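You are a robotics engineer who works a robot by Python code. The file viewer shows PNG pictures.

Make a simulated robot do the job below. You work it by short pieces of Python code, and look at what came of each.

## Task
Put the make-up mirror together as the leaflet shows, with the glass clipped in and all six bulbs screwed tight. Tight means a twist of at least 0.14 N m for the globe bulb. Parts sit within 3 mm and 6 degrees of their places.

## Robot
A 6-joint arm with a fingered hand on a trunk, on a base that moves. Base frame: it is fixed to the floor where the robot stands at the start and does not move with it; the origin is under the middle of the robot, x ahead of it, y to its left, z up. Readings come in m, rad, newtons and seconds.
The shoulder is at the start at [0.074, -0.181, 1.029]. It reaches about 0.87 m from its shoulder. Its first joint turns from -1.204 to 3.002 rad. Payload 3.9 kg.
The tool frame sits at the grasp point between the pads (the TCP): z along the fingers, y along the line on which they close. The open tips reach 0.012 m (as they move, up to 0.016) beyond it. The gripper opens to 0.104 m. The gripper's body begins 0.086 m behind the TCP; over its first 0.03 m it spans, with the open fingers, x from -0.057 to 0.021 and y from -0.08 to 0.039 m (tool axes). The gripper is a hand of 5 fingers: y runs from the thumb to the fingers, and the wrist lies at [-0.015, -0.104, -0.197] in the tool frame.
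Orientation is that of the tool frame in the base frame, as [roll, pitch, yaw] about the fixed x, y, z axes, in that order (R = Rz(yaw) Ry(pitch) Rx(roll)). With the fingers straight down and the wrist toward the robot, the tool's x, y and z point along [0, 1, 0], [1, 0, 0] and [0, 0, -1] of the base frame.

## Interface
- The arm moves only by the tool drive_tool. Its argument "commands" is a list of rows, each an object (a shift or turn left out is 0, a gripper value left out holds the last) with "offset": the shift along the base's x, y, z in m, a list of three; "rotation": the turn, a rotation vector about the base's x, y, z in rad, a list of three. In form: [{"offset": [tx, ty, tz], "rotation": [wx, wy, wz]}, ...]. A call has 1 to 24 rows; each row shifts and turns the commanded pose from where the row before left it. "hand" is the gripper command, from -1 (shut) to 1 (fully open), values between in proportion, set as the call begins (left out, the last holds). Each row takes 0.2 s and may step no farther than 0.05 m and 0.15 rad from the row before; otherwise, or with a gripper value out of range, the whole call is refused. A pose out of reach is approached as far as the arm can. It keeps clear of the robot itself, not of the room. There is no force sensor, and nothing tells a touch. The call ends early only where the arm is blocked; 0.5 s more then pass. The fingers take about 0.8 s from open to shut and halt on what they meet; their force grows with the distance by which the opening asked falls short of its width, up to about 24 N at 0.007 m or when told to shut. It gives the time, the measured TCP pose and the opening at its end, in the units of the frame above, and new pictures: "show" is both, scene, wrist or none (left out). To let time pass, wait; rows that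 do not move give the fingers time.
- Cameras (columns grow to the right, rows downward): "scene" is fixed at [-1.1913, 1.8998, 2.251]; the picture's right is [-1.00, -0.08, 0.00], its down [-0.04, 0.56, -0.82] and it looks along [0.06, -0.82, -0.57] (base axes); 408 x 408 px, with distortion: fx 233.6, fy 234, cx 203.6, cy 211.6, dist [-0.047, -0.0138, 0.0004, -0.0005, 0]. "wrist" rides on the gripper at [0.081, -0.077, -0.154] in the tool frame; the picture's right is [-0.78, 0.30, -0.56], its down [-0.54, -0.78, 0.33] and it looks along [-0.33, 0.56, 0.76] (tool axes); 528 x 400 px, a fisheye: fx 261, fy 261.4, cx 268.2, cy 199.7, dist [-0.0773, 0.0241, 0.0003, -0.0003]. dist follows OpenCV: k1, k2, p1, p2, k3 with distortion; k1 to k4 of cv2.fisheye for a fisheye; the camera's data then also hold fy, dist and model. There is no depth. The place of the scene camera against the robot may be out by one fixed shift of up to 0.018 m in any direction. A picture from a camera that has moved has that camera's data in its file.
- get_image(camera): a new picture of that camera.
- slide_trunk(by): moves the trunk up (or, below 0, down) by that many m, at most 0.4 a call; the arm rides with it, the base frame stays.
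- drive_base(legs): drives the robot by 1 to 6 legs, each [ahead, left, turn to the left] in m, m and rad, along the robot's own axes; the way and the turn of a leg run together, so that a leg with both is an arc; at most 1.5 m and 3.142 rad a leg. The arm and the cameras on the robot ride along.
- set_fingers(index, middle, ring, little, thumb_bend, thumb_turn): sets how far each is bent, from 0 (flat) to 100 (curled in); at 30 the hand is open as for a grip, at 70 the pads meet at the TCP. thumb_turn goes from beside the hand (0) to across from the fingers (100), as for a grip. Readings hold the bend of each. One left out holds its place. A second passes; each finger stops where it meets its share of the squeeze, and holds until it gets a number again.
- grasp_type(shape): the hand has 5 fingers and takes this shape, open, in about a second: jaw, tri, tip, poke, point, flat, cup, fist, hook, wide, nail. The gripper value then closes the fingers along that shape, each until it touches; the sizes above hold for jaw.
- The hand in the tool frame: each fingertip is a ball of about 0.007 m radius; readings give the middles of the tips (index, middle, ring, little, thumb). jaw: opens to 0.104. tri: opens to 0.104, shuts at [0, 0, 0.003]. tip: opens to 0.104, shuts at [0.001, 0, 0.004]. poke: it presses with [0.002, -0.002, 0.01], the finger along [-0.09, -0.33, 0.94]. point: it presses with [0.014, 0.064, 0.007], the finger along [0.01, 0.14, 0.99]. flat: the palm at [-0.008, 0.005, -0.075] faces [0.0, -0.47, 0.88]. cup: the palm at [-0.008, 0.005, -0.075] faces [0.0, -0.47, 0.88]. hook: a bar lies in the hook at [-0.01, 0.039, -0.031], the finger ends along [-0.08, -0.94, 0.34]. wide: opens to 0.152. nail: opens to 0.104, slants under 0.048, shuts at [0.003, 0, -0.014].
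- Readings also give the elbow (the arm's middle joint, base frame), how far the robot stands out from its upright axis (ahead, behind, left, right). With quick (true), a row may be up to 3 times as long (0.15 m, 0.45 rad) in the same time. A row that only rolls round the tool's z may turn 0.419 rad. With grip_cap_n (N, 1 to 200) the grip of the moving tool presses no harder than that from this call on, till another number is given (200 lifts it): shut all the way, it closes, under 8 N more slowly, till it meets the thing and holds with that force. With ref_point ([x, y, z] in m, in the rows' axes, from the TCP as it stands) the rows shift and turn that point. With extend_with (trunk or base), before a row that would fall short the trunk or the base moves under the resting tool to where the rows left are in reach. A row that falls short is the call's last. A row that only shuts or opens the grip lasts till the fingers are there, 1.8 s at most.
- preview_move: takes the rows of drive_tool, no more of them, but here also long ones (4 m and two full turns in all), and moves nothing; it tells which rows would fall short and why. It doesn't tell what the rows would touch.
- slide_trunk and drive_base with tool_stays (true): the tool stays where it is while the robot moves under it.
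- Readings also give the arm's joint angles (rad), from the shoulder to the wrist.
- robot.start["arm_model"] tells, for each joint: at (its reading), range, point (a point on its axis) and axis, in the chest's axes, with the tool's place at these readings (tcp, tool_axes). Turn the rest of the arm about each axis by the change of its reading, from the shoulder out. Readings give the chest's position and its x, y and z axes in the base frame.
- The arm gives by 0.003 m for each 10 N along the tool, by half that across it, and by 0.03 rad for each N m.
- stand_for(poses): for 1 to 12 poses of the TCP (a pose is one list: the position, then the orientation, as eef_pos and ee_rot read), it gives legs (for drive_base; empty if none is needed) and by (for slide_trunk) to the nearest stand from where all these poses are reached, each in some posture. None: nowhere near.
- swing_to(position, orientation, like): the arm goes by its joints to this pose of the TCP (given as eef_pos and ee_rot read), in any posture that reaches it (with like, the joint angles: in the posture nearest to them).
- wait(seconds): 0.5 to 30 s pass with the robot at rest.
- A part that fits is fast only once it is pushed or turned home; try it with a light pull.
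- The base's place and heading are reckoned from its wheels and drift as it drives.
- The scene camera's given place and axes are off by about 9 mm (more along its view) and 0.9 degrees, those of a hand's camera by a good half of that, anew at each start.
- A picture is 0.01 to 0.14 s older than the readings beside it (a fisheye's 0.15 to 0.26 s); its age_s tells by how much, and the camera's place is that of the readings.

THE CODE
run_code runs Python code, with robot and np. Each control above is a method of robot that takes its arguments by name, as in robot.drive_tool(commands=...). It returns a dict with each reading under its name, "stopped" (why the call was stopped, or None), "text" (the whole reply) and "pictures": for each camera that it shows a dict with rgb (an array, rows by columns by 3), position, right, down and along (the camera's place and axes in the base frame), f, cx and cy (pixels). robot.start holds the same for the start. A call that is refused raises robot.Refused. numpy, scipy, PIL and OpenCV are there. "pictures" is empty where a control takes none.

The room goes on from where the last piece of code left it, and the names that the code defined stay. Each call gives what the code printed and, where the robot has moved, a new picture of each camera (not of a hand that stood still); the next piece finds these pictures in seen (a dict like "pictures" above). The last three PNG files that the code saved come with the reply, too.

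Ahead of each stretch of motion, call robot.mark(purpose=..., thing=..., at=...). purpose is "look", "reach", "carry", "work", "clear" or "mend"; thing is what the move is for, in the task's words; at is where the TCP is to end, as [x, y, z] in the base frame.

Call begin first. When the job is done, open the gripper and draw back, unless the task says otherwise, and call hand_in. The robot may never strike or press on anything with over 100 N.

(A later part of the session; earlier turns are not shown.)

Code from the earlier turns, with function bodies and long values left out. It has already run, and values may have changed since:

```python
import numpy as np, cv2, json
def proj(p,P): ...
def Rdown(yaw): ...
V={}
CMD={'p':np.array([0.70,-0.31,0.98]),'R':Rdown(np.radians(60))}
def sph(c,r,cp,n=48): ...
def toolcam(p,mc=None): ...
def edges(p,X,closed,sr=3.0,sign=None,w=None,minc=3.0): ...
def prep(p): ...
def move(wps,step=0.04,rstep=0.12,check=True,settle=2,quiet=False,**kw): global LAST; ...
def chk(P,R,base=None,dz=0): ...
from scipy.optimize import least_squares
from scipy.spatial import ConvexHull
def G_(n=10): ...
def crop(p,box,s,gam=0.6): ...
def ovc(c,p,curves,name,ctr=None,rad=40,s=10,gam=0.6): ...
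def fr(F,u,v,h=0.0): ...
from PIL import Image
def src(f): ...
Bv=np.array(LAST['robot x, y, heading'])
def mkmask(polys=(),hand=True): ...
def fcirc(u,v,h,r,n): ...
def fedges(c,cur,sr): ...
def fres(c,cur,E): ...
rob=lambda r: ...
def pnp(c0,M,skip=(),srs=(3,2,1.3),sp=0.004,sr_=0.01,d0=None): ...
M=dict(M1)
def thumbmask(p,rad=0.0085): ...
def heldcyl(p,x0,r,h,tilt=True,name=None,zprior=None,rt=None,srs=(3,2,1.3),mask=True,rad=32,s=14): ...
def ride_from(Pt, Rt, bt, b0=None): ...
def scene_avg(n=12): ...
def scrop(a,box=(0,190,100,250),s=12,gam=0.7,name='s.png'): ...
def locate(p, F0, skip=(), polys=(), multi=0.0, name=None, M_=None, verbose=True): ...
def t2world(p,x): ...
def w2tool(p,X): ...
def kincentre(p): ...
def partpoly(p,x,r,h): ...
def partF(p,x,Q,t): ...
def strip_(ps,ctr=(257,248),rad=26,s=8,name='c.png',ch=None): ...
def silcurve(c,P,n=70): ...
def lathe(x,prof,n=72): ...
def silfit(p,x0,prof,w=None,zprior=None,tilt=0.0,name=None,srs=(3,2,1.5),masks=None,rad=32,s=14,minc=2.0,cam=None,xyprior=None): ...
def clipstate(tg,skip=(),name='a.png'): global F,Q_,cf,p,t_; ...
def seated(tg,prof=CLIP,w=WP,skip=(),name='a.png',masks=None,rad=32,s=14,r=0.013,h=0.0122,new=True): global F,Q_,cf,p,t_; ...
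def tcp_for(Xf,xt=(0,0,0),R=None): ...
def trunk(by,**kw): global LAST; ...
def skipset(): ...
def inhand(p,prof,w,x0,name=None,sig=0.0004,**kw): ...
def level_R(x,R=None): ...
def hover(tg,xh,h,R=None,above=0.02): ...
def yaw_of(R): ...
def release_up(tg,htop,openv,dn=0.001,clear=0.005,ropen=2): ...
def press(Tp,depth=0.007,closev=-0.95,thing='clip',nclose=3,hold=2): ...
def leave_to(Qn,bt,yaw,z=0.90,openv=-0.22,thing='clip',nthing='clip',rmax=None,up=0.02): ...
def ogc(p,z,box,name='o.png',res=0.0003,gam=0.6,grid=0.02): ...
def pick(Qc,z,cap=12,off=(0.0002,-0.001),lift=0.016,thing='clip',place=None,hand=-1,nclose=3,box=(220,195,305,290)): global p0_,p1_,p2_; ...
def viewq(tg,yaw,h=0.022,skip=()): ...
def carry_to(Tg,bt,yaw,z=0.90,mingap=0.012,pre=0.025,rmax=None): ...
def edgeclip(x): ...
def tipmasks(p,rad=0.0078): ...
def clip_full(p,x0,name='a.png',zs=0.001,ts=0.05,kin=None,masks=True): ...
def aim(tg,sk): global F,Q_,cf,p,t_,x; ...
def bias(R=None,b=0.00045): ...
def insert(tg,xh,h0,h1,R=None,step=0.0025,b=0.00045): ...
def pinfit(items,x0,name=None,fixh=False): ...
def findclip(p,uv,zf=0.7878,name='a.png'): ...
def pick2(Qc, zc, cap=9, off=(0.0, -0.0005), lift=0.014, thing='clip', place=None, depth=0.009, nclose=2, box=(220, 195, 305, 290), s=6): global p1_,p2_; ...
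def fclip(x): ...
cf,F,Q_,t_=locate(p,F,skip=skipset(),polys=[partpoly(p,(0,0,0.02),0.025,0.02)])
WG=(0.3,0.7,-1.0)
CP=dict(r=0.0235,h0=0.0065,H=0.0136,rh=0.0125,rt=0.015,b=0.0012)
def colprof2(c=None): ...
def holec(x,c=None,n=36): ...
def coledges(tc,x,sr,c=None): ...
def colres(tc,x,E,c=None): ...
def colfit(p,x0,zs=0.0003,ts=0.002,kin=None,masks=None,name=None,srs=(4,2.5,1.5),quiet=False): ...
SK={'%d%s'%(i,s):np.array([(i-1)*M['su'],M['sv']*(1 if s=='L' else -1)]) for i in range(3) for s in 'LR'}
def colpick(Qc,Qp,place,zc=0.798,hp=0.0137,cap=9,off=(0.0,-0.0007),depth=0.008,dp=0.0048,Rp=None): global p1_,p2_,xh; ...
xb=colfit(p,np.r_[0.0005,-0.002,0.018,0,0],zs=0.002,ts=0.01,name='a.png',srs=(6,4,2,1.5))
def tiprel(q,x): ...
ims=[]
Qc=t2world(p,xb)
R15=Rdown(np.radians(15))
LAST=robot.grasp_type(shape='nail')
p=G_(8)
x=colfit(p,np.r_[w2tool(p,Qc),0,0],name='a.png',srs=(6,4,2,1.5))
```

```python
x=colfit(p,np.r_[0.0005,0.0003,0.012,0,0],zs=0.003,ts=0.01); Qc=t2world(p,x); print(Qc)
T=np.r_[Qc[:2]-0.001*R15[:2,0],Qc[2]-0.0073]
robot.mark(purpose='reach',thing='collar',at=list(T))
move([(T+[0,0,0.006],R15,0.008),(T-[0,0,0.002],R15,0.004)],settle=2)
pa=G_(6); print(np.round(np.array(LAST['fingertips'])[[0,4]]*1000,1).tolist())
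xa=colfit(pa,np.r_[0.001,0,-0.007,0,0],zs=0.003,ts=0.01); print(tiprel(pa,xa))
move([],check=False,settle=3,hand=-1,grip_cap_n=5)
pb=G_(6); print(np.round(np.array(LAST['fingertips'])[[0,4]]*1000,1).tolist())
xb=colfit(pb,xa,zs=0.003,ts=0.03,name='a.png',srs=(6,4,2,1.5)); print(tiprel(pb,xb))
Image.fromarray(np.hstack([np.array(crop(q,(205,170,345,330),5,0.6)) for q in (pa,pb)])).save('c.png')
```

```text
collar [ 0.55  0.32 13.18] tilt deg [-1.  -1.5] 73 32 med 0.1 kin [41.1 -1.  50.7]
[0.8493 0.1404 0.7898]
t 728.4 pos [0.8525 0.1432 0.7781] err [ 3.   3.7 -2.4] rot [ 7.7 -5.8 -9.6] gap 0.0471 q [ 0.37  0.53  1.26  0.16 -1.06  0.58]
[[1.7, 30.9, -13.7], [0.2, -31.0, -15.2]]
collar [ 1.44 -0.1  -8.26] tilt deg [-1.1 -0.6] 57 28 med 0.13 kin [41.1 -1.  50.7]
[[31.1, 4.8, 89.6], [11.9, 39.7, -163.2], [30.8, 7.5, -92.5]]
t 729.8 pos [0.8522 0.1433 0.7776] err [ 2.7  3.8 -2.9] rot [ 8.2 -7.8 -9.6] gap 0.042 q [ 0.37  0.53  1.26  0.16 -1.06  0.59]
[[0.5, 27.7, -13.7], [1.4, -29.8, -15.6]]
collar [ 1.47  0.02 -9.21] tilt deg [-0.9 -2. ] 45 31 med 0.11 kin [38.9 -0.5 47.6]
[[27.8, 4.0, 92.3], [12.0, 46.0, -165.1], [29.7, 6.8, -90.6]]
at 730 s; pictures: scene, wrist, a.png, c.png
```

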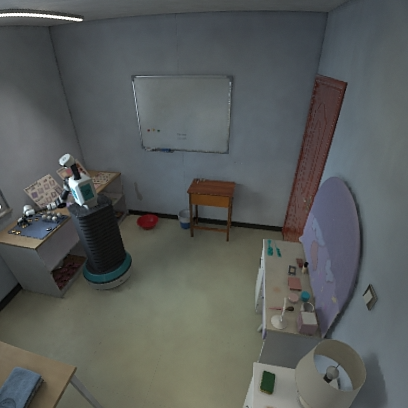

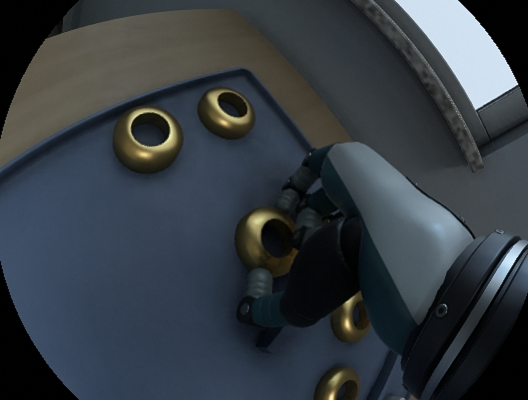

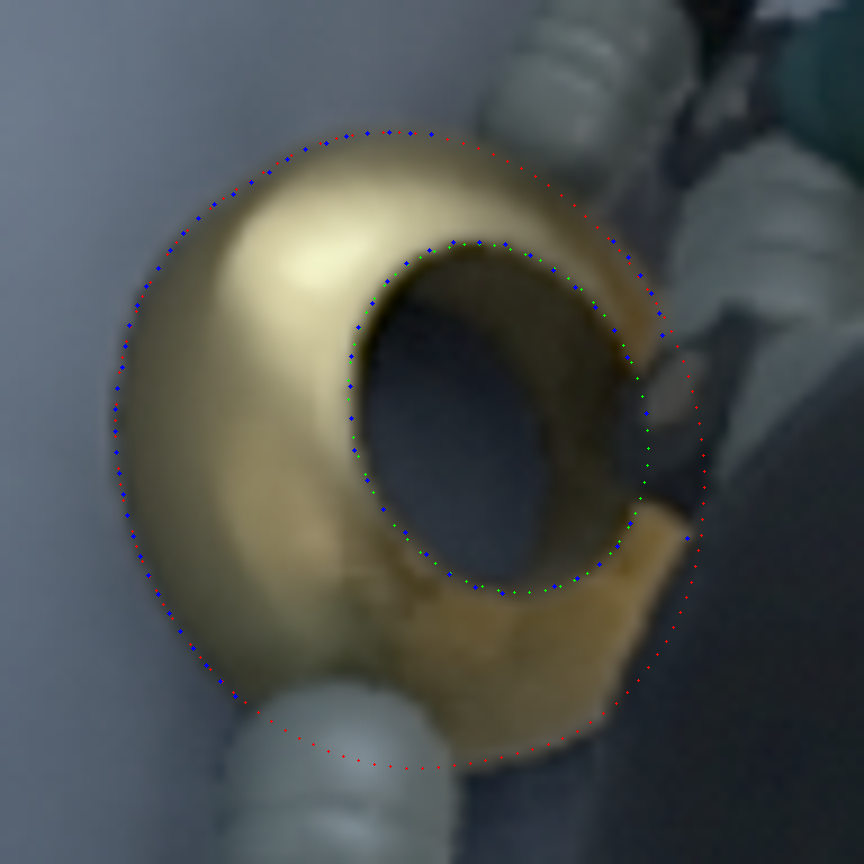

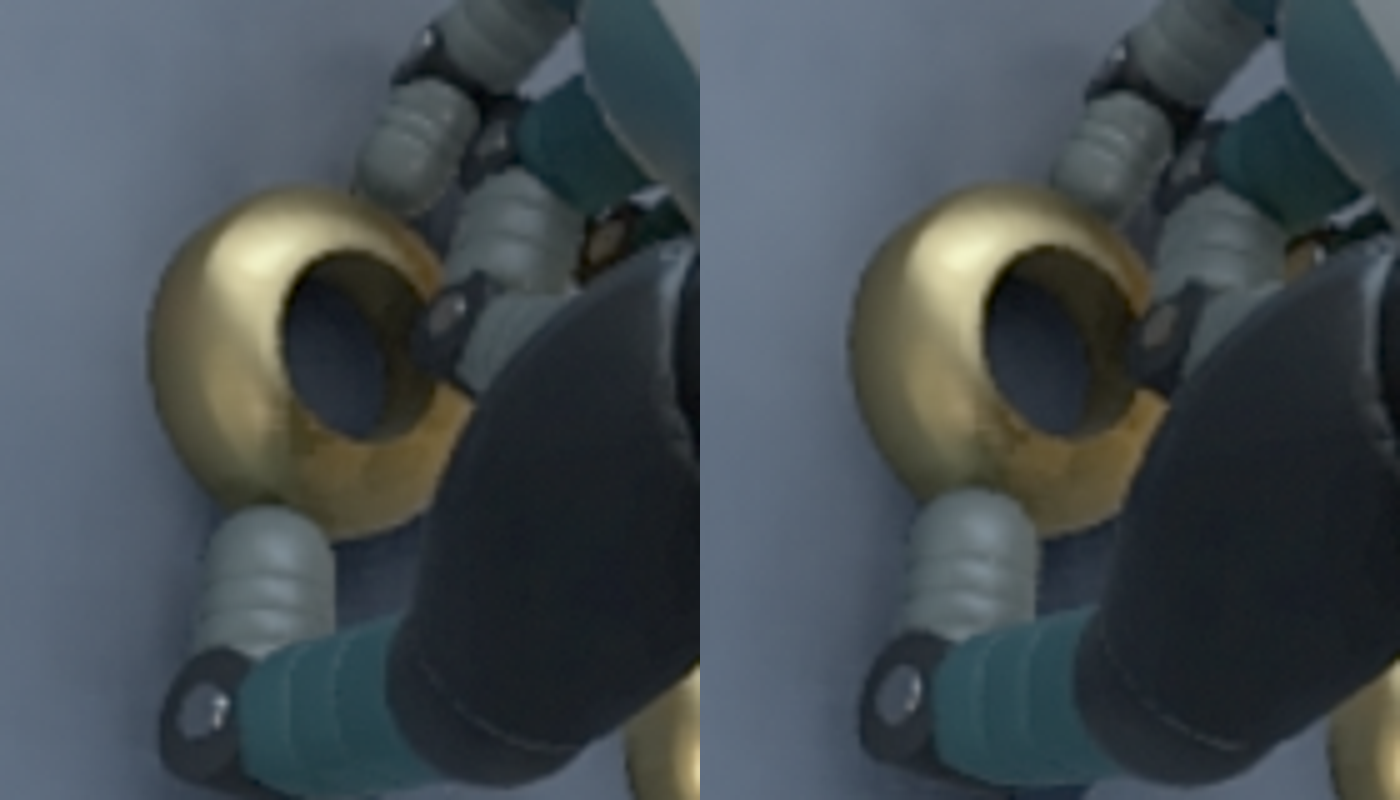

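```python
robot.mark(purpose='carry',thing='collar',at=list(fr(F,*SK['2L'],0.0)))
move([(T+[0,0,0.014],R15,0.008)],settle=2)
pc=G_(6); print(np.round(np.array(LAST['fingertips'])[[0,4]]*1000,1).tolist())
xc=colfit(pc,xb,zs=0.003,ts=0.1,name='a.png',srs=(6,4,2,1.5)); print(tiprel(pc,xc))
Image.fromarray(np.hstack([np.array(crop(q,(205,170,345,330),5,0.6)) for q in (pb,pc)])).save('c.png')
```

```text
t 730.7 pos [0.8519 0.1421 0.7938] err [ 2.4  2.6 -2.7] rot [ 7.7 -5.8 -9.6] gap 0.042 q [ 0.37  0.55  1.31  0.18 -1.1   0.59]
[[0.5, 27.7, -13.7], [1.4, -29.8, -15.6]]
collar [ 1.74 -0.48 -9.81] tilt deg [ 0.4 -2.4] 46 20 med 0.11 kin [36.3 -0.5 45.6]
[[28.2, 4.0, 92.9], [13.3, 47.7, -167.6], [29.4, 5.6, -91.1]]
at 731 s; pictures: scene, wrist, a.png, c.png
```

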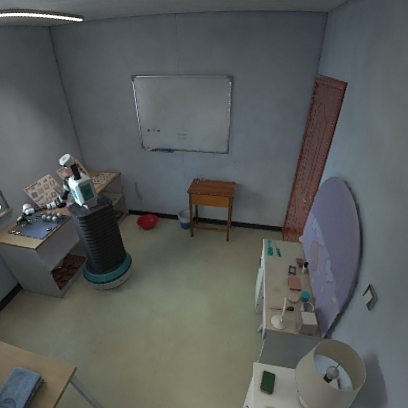

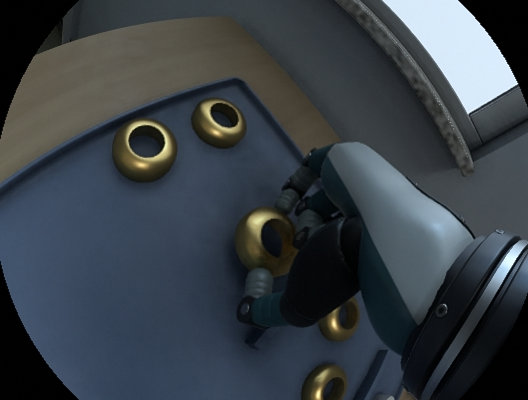

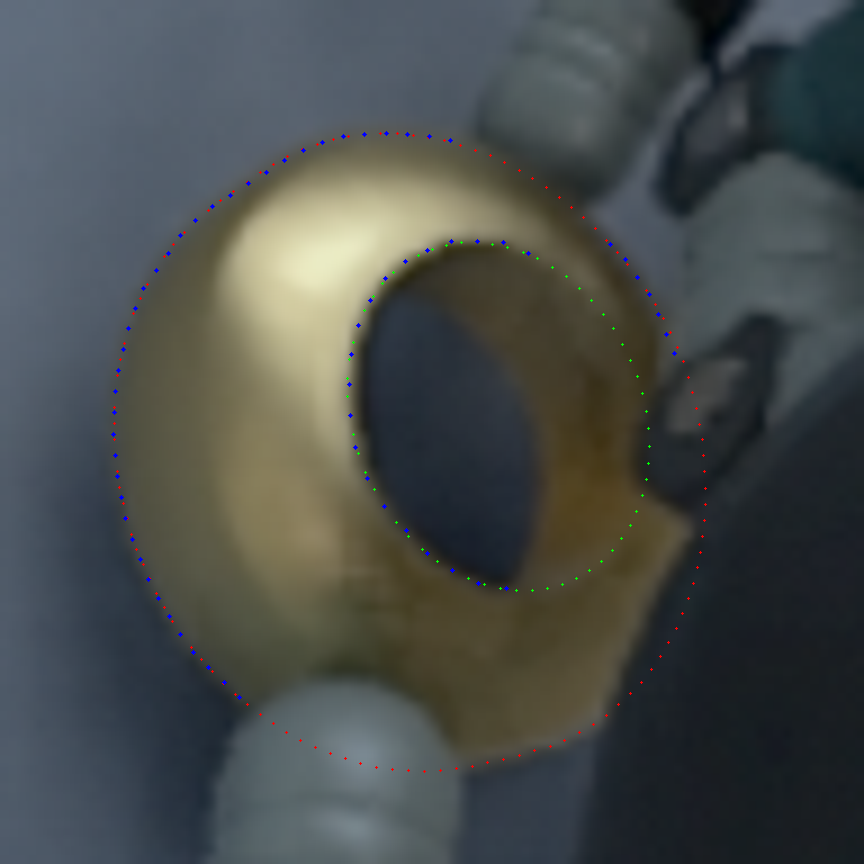

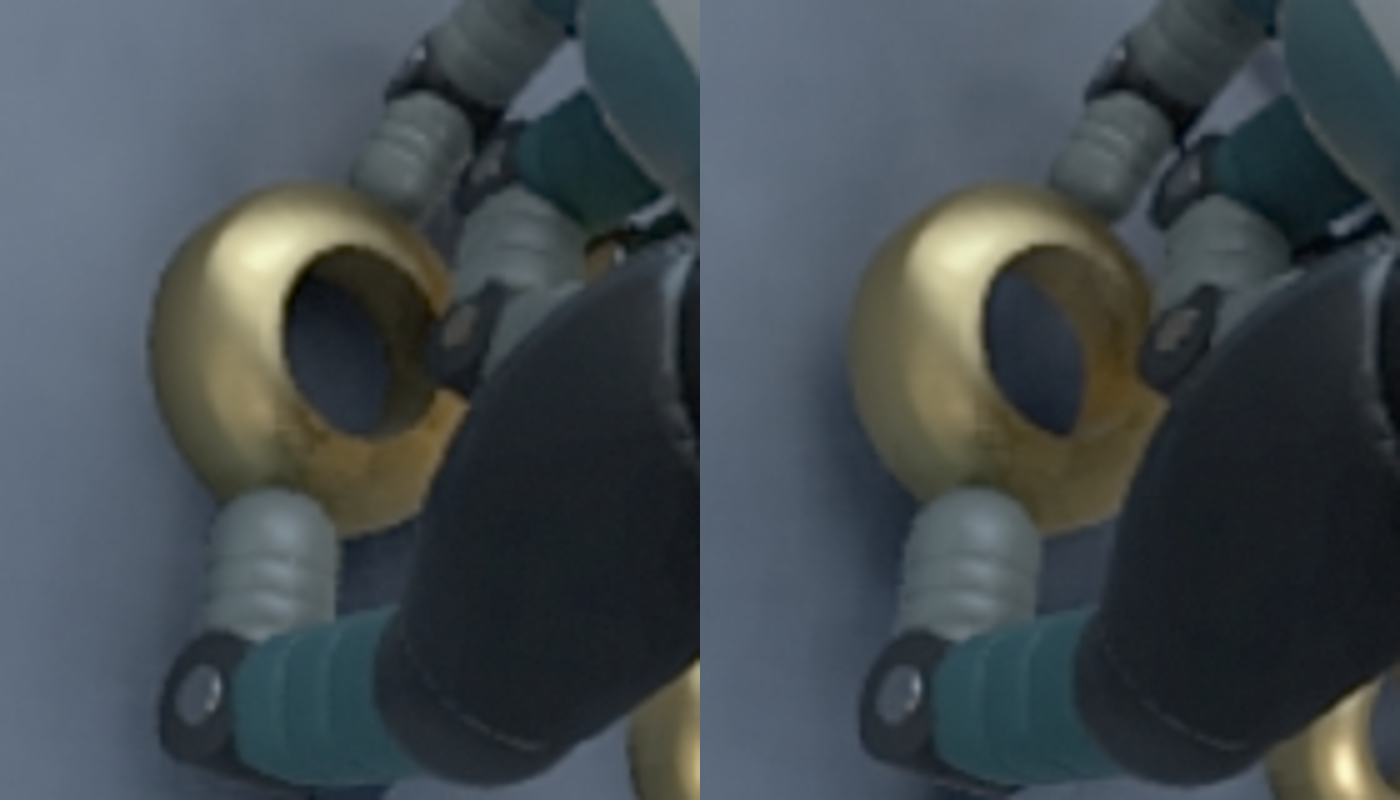

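```python
LAST=robot.wait(seconds=2.5)
pd=G_(6); print(LAST['time'],LAST['finger_gap'],np.round(np.array(LAST['fingertips'])[[0,4]]*1000,1).tolist())
xd=colfit(pd,xc,zs=0.003,ts=0.1,name='a.png',srs=(4,2,1.5)); print(tiprel(pd,xd))
Image.fromarray(np.hstack([np.array(crop(q,(205,170,345,330),5,0.6)) for q in (pc,pd)])).save('c.png')
tg=SK['2L']; W_=fr(F,*tg,0.0)
for th in (0.15,0.2,0.25,0.3,0.35):
    bt=(Bv[0],Bv[1],th); print(th,[ (y,chk(W_-[0,0,0.005],Rdown(np.radians(y)),bt)[0],chk(np.r_[W_[:2],0.87],Rdown(np.radians(y)),bt)[0]) for y in (-25,-10,5)])
```

```text
733.2 0.042 [[0.5, 27.7, -13.7], [1.4, -29.8, -15.6]]
collar [ 1.76 -0.55 -9.91] tilt deg [ 0.5 -2.5] 47 20 med 0.11 kin [36.3 -0.5 45.6]
[[28.3, 4.0, 92.9], [13.4, 47.5, -167.5], [29.3, 5.4, -91.2]]
0.15 [(-25, np.float64(0.54), np.float64(0.59)), (-10, np.float64(0.61), np.float64(0.66)), (5, np.float64(0.68), np.float64(0.7))]
0.2 [(-25, np.float64(0.6), np.float64(0.59)), (-10, np.float64(0.67), np.float64(0.68)), (5, np.float64(0.74), np.float64(0.74))]
0.25 [(-25, np.float64(0.66), np.float64(0.6)), (-10, np.float64(0.73), np.float64(0.71)), (5, np.float64(0.77), np.float64(0.66))]
0.3 [(-25, np.float64(0.72), np.float64(0.62)), (-10, np.float64(0.76), np.float64(0.63)), (5, np.float64(0.68), np.float64(0.52))]
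0.35 [(-25, np.float64(0.75), np.float64(0.61)), (-10, np.float64(0.65), np.float64(0.47)), (5, np.float64(0.57), np.float64(0.34))]
at 733 s; pictures: scene, wrist, a.png, c.png
```

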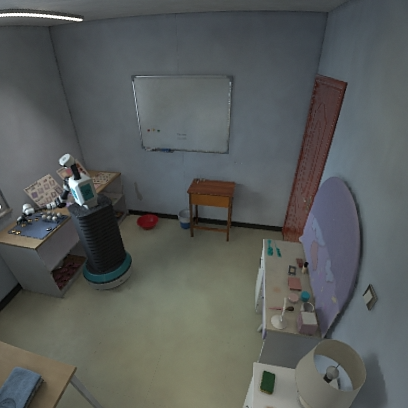

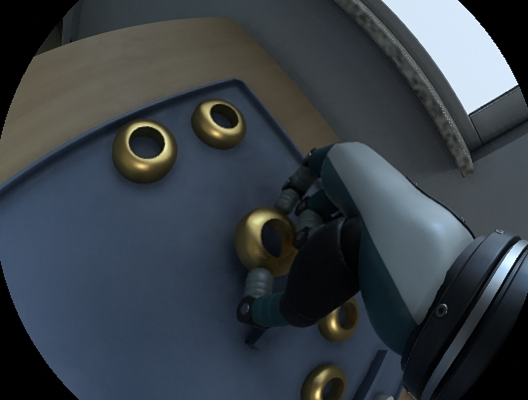

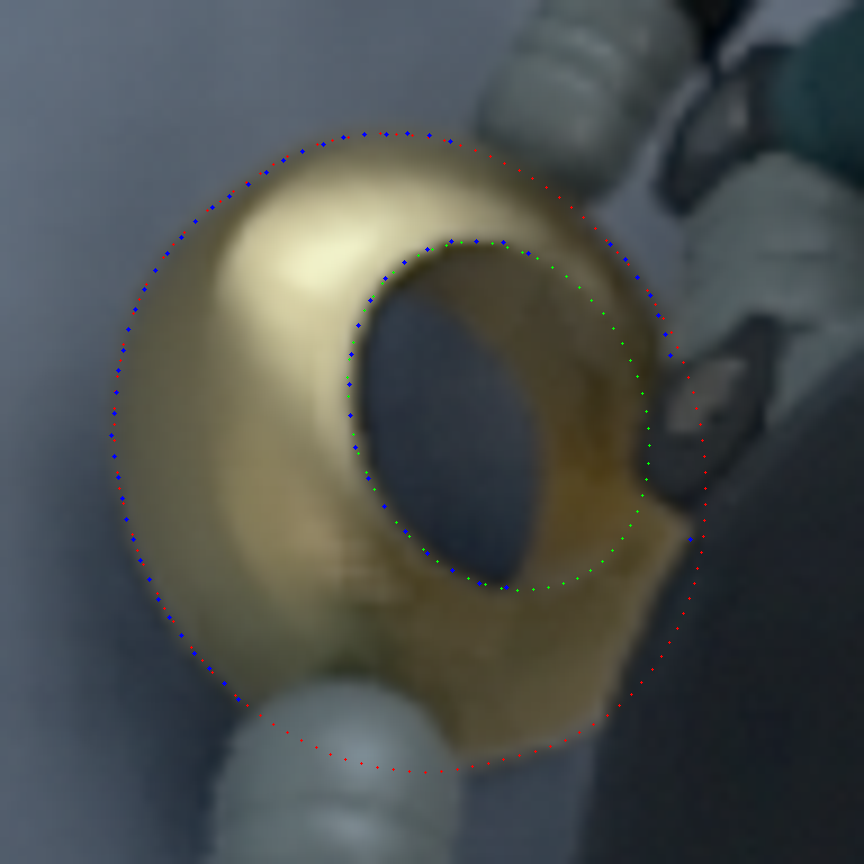

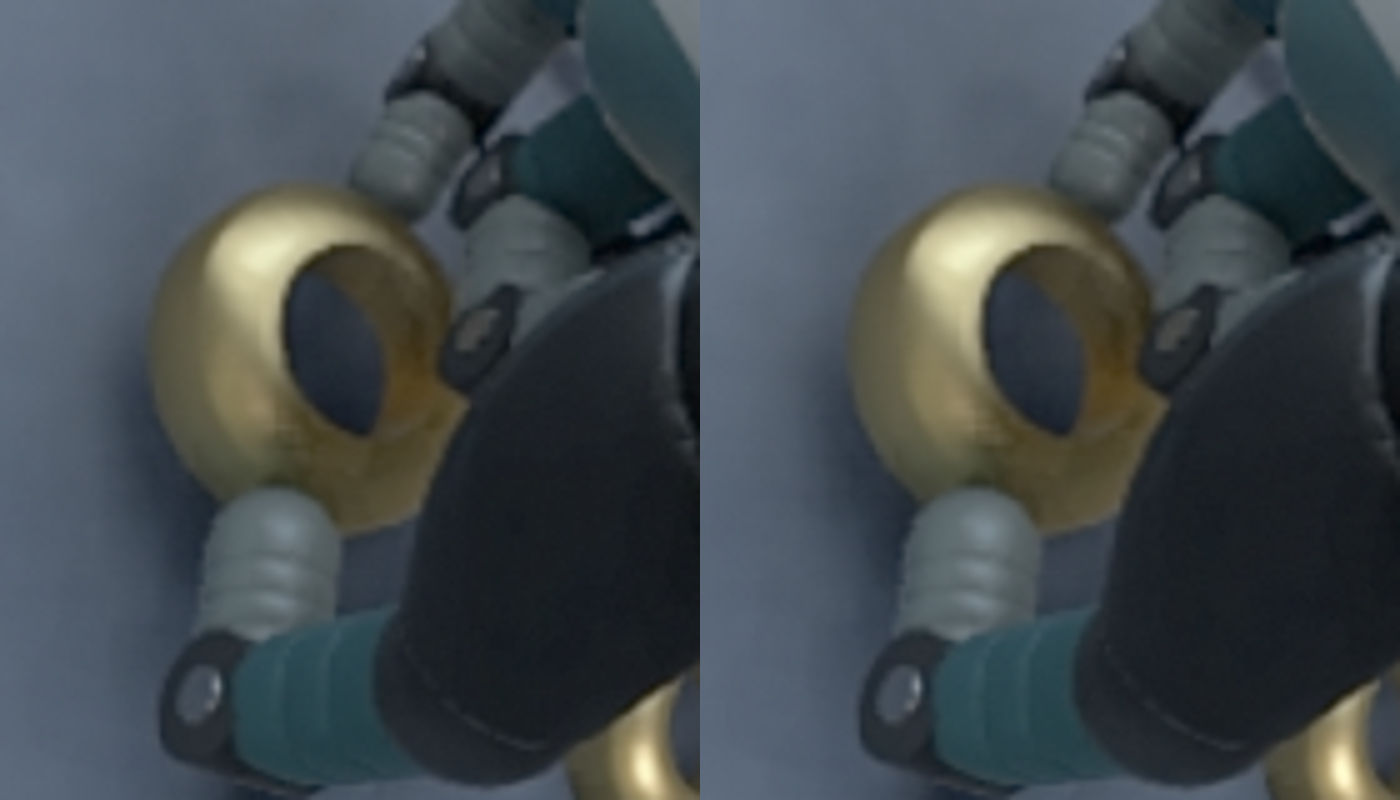

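```python
xh=xd.copy(); bt=(Bv[0],Bv[1],0.25)
robot.mark(purpose='carry',thing='collar',at=list(W_-[0,0,0.008]))
carry_to(W_,bt,-10,z=0.865,mingap=0.038,pre=0.02)
def colpoly(p,x): return partpoly(p,x,0.0235,0.0137)
p=G_(10); print(LAST['finger_gap']); x=colfit(p,xh,zs=0.001,ts=0.1,name='a.png')
cf,F,Q_,t_=locate(p,F,skip=skipset(),multi=0.01,polys=[colpoly(p,x)],name='b.png')
print(np.round((partF(p,x,Q_,t_)-np.r_[tg,0])*1000,2))
```

```text
margins 0.72 0.75 start [0.803 0.151 0.865] x max by the leaflet 0.794
t 734.7 pos [0.8039 0.1542 0.8622] err [ 1.2  3.5 -2.8] rot [  4.4  -4.  -11.3] gap 0.042 q [ 0.25  0.67  1.68  0.38 -1.29  0.5 ]
t 737.0 stopped None pos [ 0.7259 -0.2848  0.863 ] rot [ 3.136 -0.005  1.393] gap 0.042 q [ 0.25  0.67  0.    1.68  0.38 -1.29  0.5 ] bend [64.0, 100.0, 100.0, 100.0, 41.0, 100.0]
base [0.1167, 0.0519, 0.254] [0.569, 0.318, 0.284, 0.545]
ridden cmd - reading [-5.5 -2.4  2. ] [-4.   6.4  7.3] None
0.042
collar [ 1.7  -0.53 -8.03] tilt deg [-0.7  1.2] 48 0 med 0.12 kin [32.4 -1.  41.6]
locate med 0.16 163 187 F [ 0.6058 -0.3855  0.8077] -9.77 tilt mrad [10.2  2.9] TCP in frame [ 95.7 116.1  57.3]
[-2.39  4.27 65.33]
at 737 s; pictures: scene, wrist, a.png, b.png
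```

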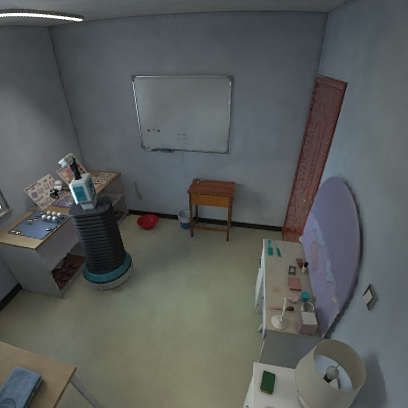

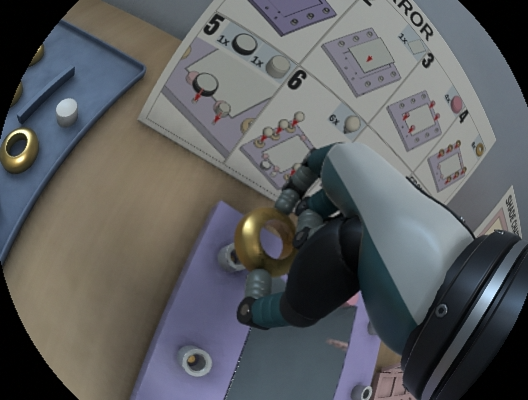

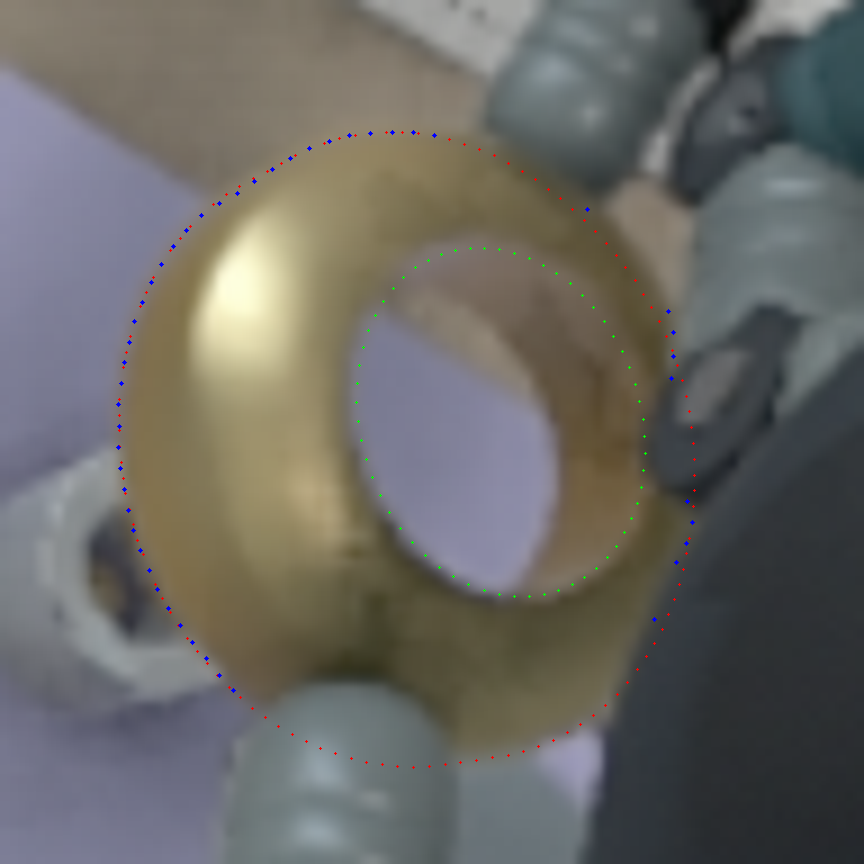

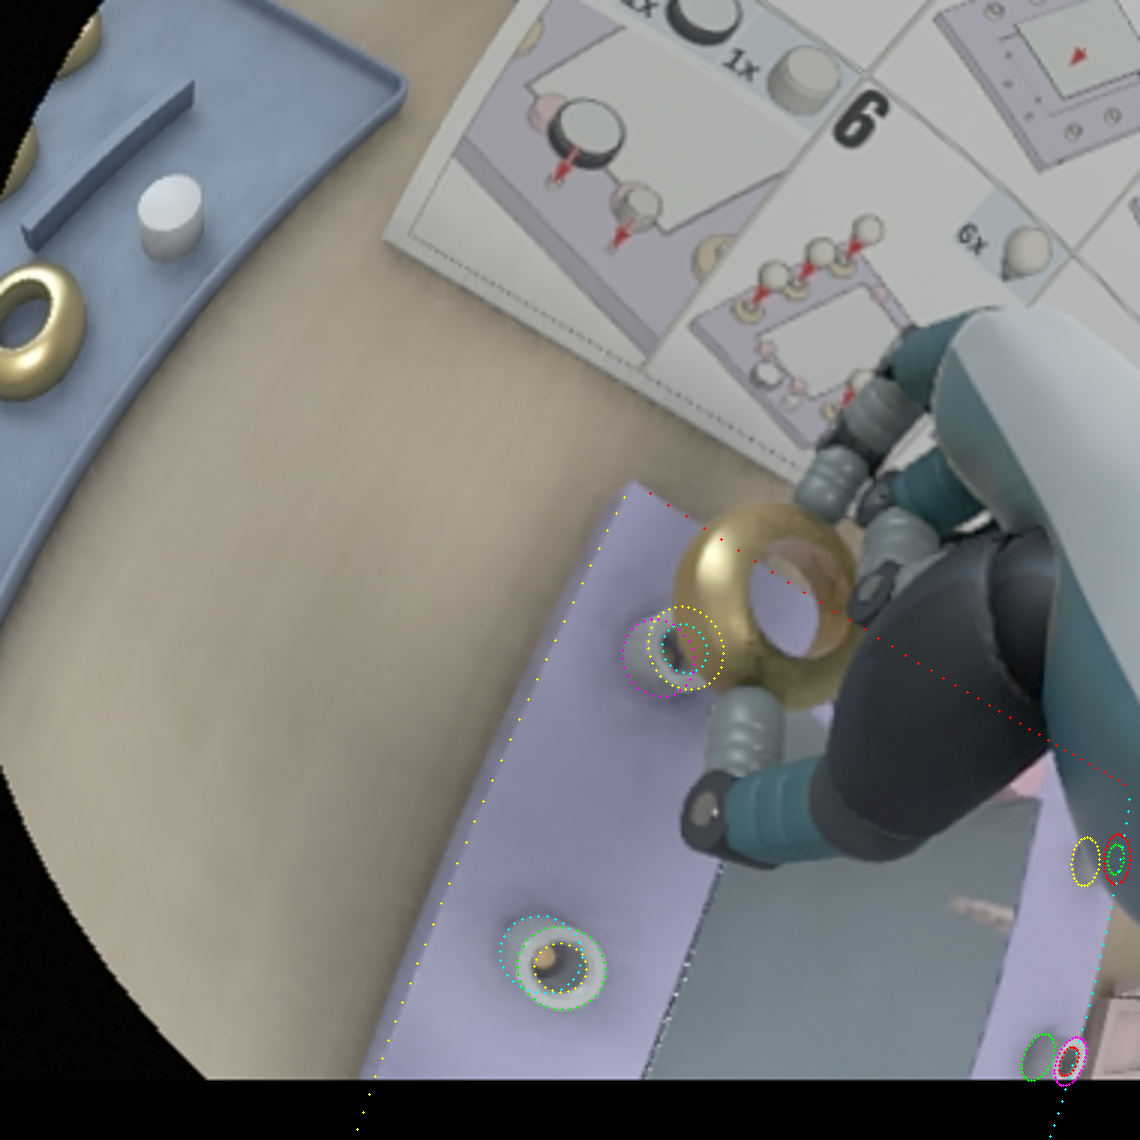

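```python
NAILM=np.array([(292,230),(296,222),(300,205),(345,205),(345,305),(283,305),(285,273),(296,249),(291,243)],float)
def nailmasks(p):
    tc=toolcam(p); T=np.array(p['tips']); o=[NAILM]
    for i,d,r_ in ((4,(0,-0.02,-0.006),0.0095),(0,(0,0.015,-0.012),0.0075)):
        pts=np.vstack([proj(tc,sph(T[i]+np.array(dd),r_,tc['position'],24)) for dd in ((0,0,0),d)]); o.append(pts[ConvexHull(pts).vertices])
    return o
def colfit2(p,x0,zs=0.001,ts=0.05,masks=None,name=None,srs=(3,2,1.3),quiet=False,inner=True,xys=None):
    tc=prep(toolcam(p)); tc['mask']=mkmask(nailmasks(p) if masks is None else masks,hand=False); x=np.array(x0,float)
    hb=lambda x: lathe(x,[(CP['rh'],0)],36)
    for sr in srs:
        S=silcurve(tc,lathe(x,colprof2()),90); i,e,n,st=edges(tc,S,True,sr,w=tuple(-a for a in WG),minc=2.0)
        i2,e2,n2,st2=edges(tc,holec(x),True,sr,minc=3)
        i3,e3,n3,st3=edges(tc,hb(x),True,sr,w=WG,minc=3); top=proj(tc,holec(x)).astype(np.float32)
        m=np.array([inner and cv2.pointPolygonTest(top,(float(a[0]),float(a[1])),True)>3 for a in e3],bool); i3,e3,n3=i3[m],e3[m],n3[m]
        res=lambda x: np.r_[colres(tc,x,(e,n,i2,e2,n2)),np.sum((proj(tc,hb(x)[i3])-e3)*n3,1) if len(i3) else []]
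        x=least_squares(lambda x: np.r_[rob(res(x)/0.3),(x[3:5]-np.array(x0[3:5]))/ts,(x[2]-x0[2])/zs,[] if xys is None else (x[:2]-np.array(x0[:2]))/xys],x,x_scale=[0.001]*3+[0.02]*2).x
    if name:
        cv=[silcurve(tc,lathe(x,colprof2()),120),holec(x,n=60),hb(x)]; im=ovc(tc,p,cv,None,rad=48,s=9,gam=0.6); u,v=proj(tc,np.vstack(cv)).mean(0).astype(int)
        for a in np.vstack([e,e2,e3]): cv2.circle(im,(int((a[0]-u+48+0.5)*9),int((a[1]-v+48+0.5)*9)),2,(0,0,255),-1)
        Image.fromarray(im).save(name)
    colfit2.med=np.median(np.abs(res(x)))
    if not quiet: print('collar',np.round(x[:3]*1000,2),'tilt deg',np.round(np.degrees(x[3:5]),1),len(e),len(e2),len(e3),'med',round(colfit2.med,2))
    return x
for q in (pa,pb,pc,pd): colfit2(q,xh,zs=0.002)
x=colfit2(p,xh,zs=0.002,name='a.png')
crop(p,(130,0,528,260),3,0.8).save('c.png')
```

```text
collar [ 1.4  -0.49 -9.29] tilt deg [-1.3 -2.8] 49 32 1 med 0.07
collar [ 1.53 -0.23 -9.66] tilt deg [-0.6 -2.5] 46 30 2 med 0.07
collar [ 1.65 -0.28 -9.67] tilt deg [-0.1 -2.6] 46 22 12 med 0.07
collar [ 1.64 -0.32 -9.76] tilt deg [-0.1 -2.7] 46 25 12 med 0.07
collar [  1.72  -1.03 -10.19] tilt deg [-1.7 -3.3] 41 32 7 med 0.09
at 737 s; pictures: a.png, c.png
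```

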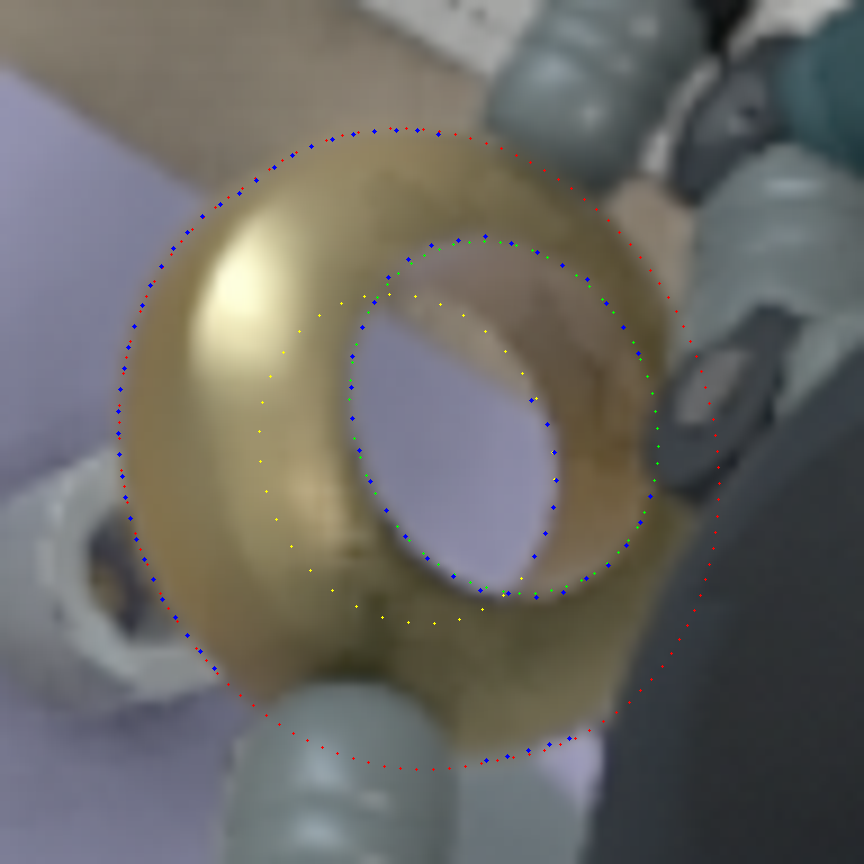

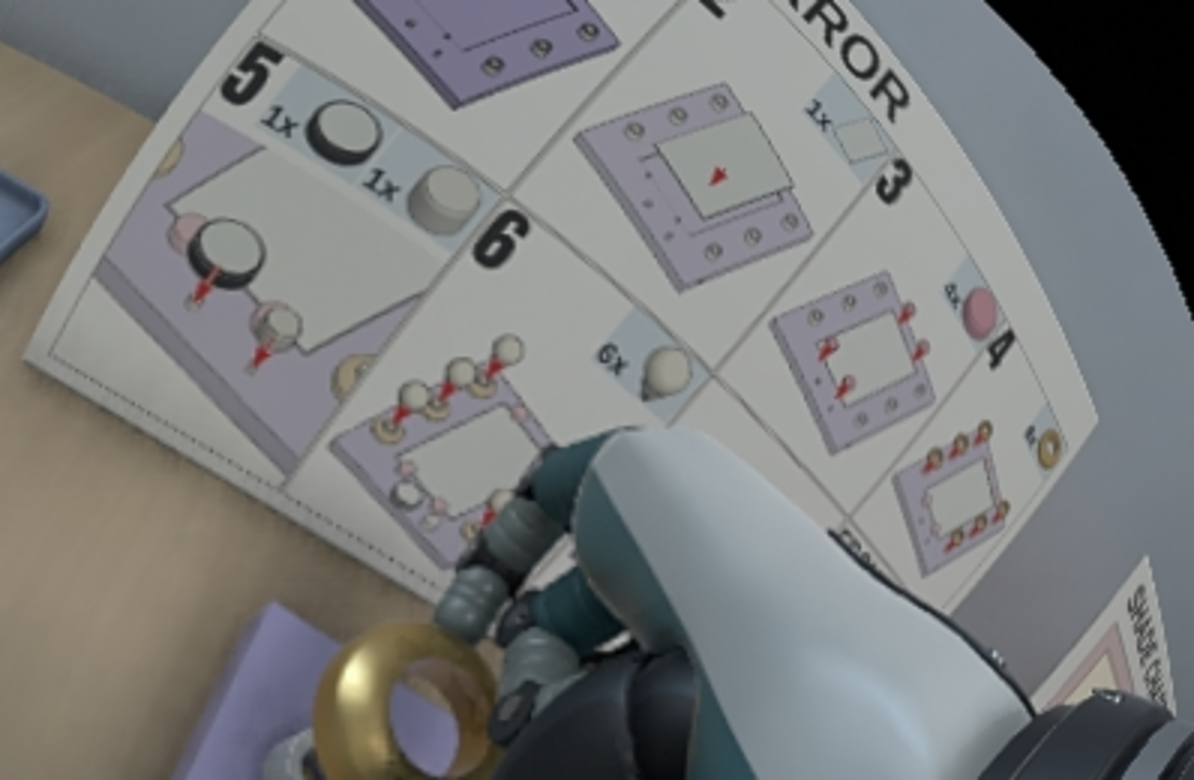

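```python
def colhand(p,x0,name='a.png',quiet=False):
    a=colfit2(p,x0,zs=0.002,ts=0.1,quiet=True); b=colfit2(p,np.r_[x0[:3],0,0],zs=0.002,ts=0.002,name=name,quiet=True)
    if not quiet: print('free',np.round(a[:3]*1000,2),np.round(np.degrees(a[3:]),1),'level',np.round(b[:3]*1000,2),round(colfit2.med,2))
    return b
for q in (pa,pd): colhand(q,xh)
xh=colhand(p,xh)
Rl=level_R(np.r_[xh[:3],0,0]); T=tcp_for(np.r_[tg,0.0215],xh[:3],Rl)
move([(T+[0,0,0.015],Rl,0.03),(T,Rl,0.01)],settle=3)
def colaim(tg,nm):
    global p,cf,F,Q_,t_,xh
    p=G_(10); xh=colhand(p,xh); cf,F,Q_,t_=locate(p,F,skip=skipset()+nm,polys=[colpoly(p,xh)]+nailmasks(p),name='b.png')
    print('collar - socket',np.round((partF(p,xh,Q_,t_)-np.r_[tg,0])*1000,2),LAST['finger_gap'])
colaim(tg,())
```

```text
free [ 1.4  -0.48 -9.29] [-1.3 -2.8] level [ 1.8  -0.67 -9.06] 0.09
free [ 1.63 -0.3  -9.74] [-0.1 -2.7] level [  2.11  -0.62 -10.11] 0.2
free [  1.69  -1.   -10.16] [-1.8 -3.3] level [  2.17  -1.45 -10.03] 0.29
t 738.4 pos [ 0.7281 -0.2903  0.8167] err [ 5.8  2.3 -2.5] rot [ 5.3 -8.  -7.3] gap 0.042 q [ 0.24  0.61  1.56  0.34 -1.18  0.46]
free [  1.97  -0.85 -10.37] [-2.7 -2.6] level [  2.71  -1.73 -11.28] 0.2
locate med 0.16 97 114 F [ 0.6045 -0.3876  0.8083] -9.96 tilt mrad [10.7  2.9] TCP in frame [ 99.5 113.9  10.9]
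collar - socket [ 0.21  3.11 22.13] 0.042
at 738 s; pictures: scene, wrist, a.png, b.png
```

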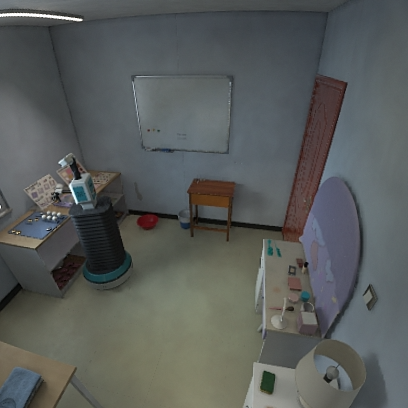

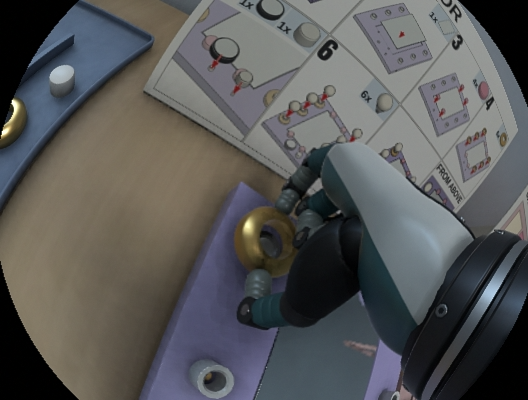

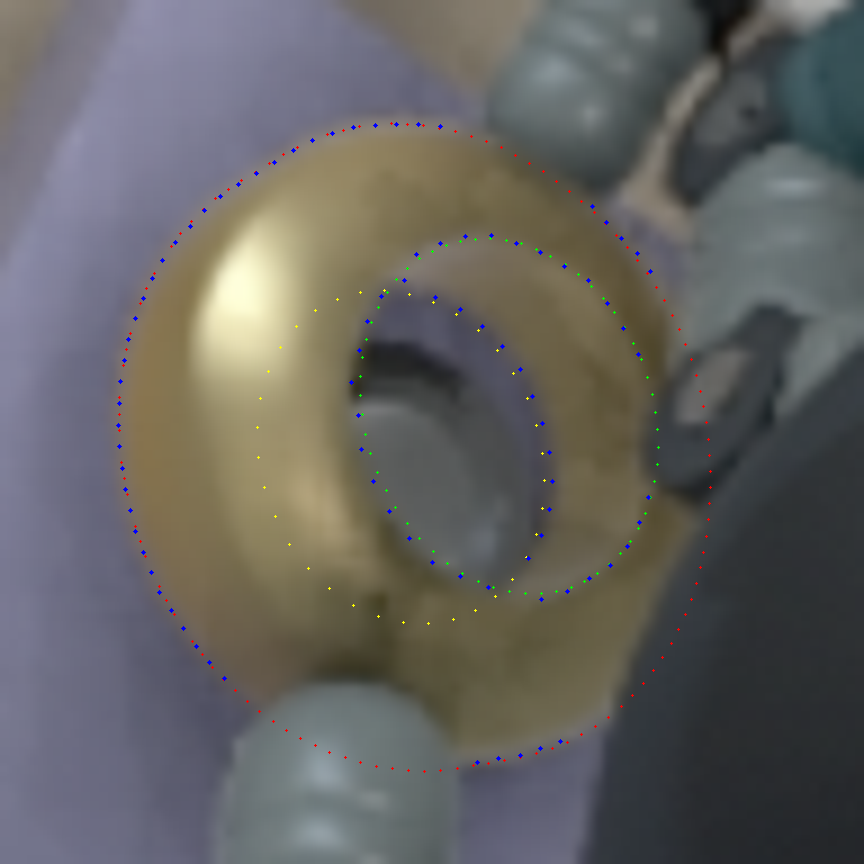

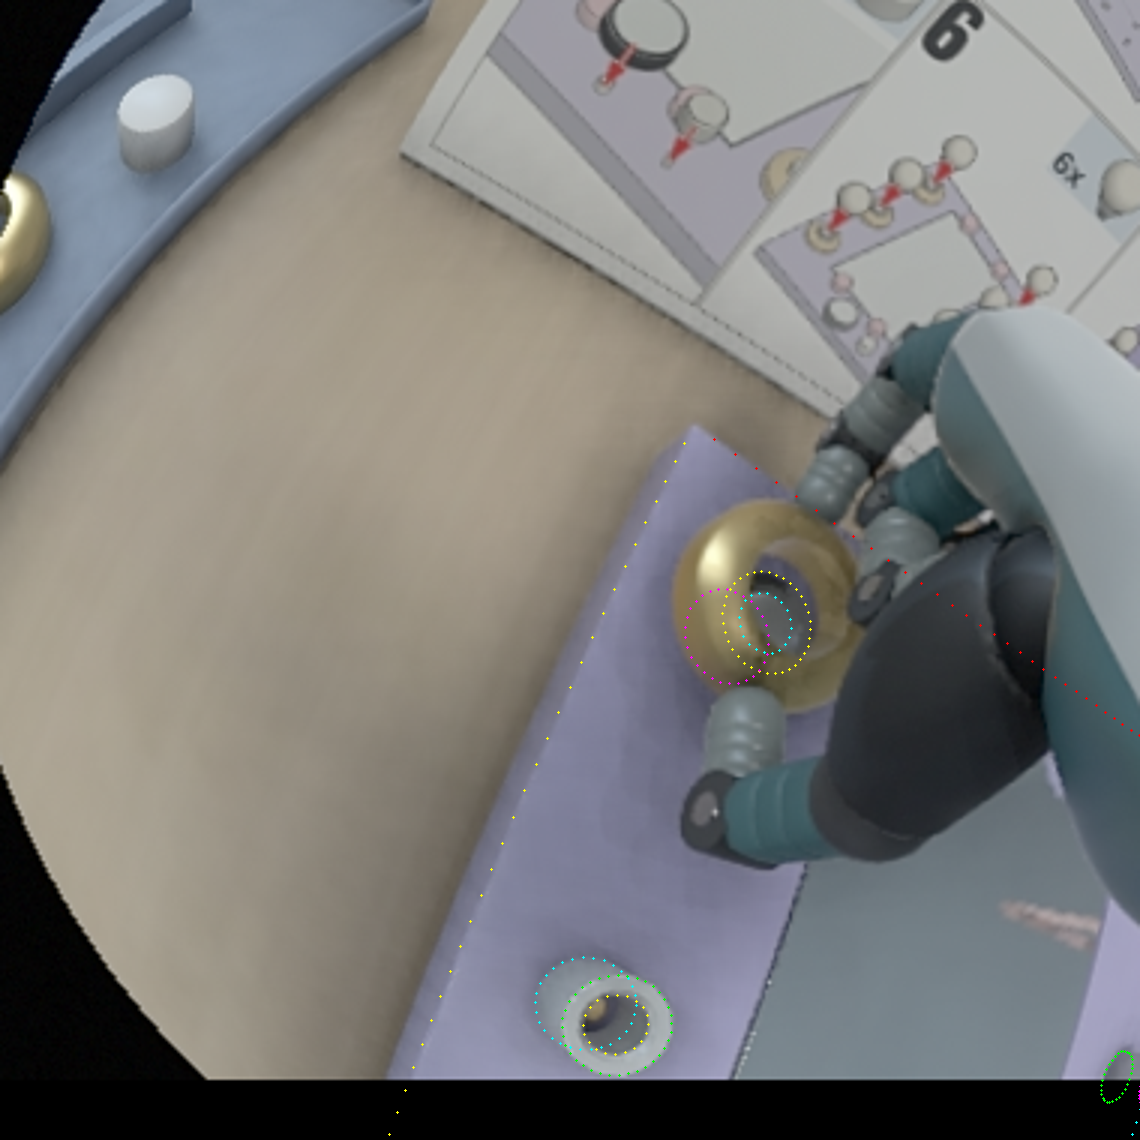

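```python
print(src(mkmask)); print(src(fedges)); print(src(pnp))
def colring(p,x):
    tc=toolcam(p); o=partpoly(p,x,0.022,0.0137); a=proj(tc,lathe(x,[(0.0118,0.0137)],36)).astype(np.float32); b=proj(tc,lathe(x,[(0.0118,0.0)],36)).astype(np.float32)
    ar,I=cv2.intersectConvexConvex(a,b); I=I[:,0,:]
    return np.vstack([o,o[:1],I,I[:1]])
def colaim(tg,z=-0.0086,sk=(),new=True):
    global p,cf,F,Q_,t_,xh
    if new: p=G_(10)
    xh=colfit2(p,np.r_[xh[:2],z,xh[3:]],zs=0.00005,ts=0.1,name='a.png'); cf,F,Q_,t_=locate(p,F,skip=skipset()+sk,polys=[colring(p,xh)]+nailmasks(p))
    Image.fromarray(ovc(cf,p,[fcirc(tg[0],tg[1],M['hs'],M['ro'],60),fcirc(tg[0],tg[1],M['hs']-0.001,M['ri'],40)],None,rad=24,s=18)).save('b.png')
    print('collar - socket',np.round((partF(p,xh,Q_,t_)-np.r_[tg,0])*1000,2),LAST['finger_gap'])
xh=np.r_[0.001,0,-0.0086,-0.02,-0.04]
colaim(tg,new=False)
```

```text
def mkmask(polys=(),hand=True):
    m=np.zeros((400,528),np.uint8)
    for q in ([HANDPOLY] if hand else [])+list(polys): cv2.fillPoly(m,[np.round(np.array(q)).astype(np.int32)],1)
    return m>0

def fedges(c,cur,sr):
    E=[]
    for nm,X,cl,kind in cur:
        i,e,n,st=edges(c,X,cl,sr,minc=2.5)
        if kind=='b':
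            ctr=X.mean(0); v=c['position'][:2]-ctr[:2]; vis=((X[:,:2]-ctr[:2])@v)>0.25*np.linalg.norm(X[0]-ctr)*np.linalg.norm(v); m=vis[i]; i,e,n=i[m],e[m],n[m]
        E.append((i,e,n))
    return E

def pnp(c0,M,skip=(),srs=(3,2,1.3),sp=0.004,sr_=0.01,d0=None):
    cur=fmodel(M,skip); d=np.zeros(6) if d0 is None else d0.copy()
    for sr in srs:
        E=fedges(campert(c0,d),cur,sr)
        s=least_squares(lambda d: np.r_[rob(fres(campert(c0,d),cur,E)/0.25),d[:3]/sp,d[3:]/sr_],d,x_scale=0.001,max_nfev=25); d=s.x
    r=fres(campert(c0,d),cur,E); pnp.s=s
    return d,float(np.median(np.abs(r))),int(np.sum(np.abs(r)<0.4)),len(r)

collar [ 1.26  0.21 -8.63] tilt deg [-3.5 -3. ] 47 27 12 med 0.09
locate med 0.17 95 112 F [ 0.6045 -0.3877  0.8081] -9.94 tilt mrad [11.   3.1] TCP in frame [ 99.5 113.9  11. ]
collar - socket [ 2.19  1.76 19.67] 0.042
at 738 s; pictures: a.png, b.png
```

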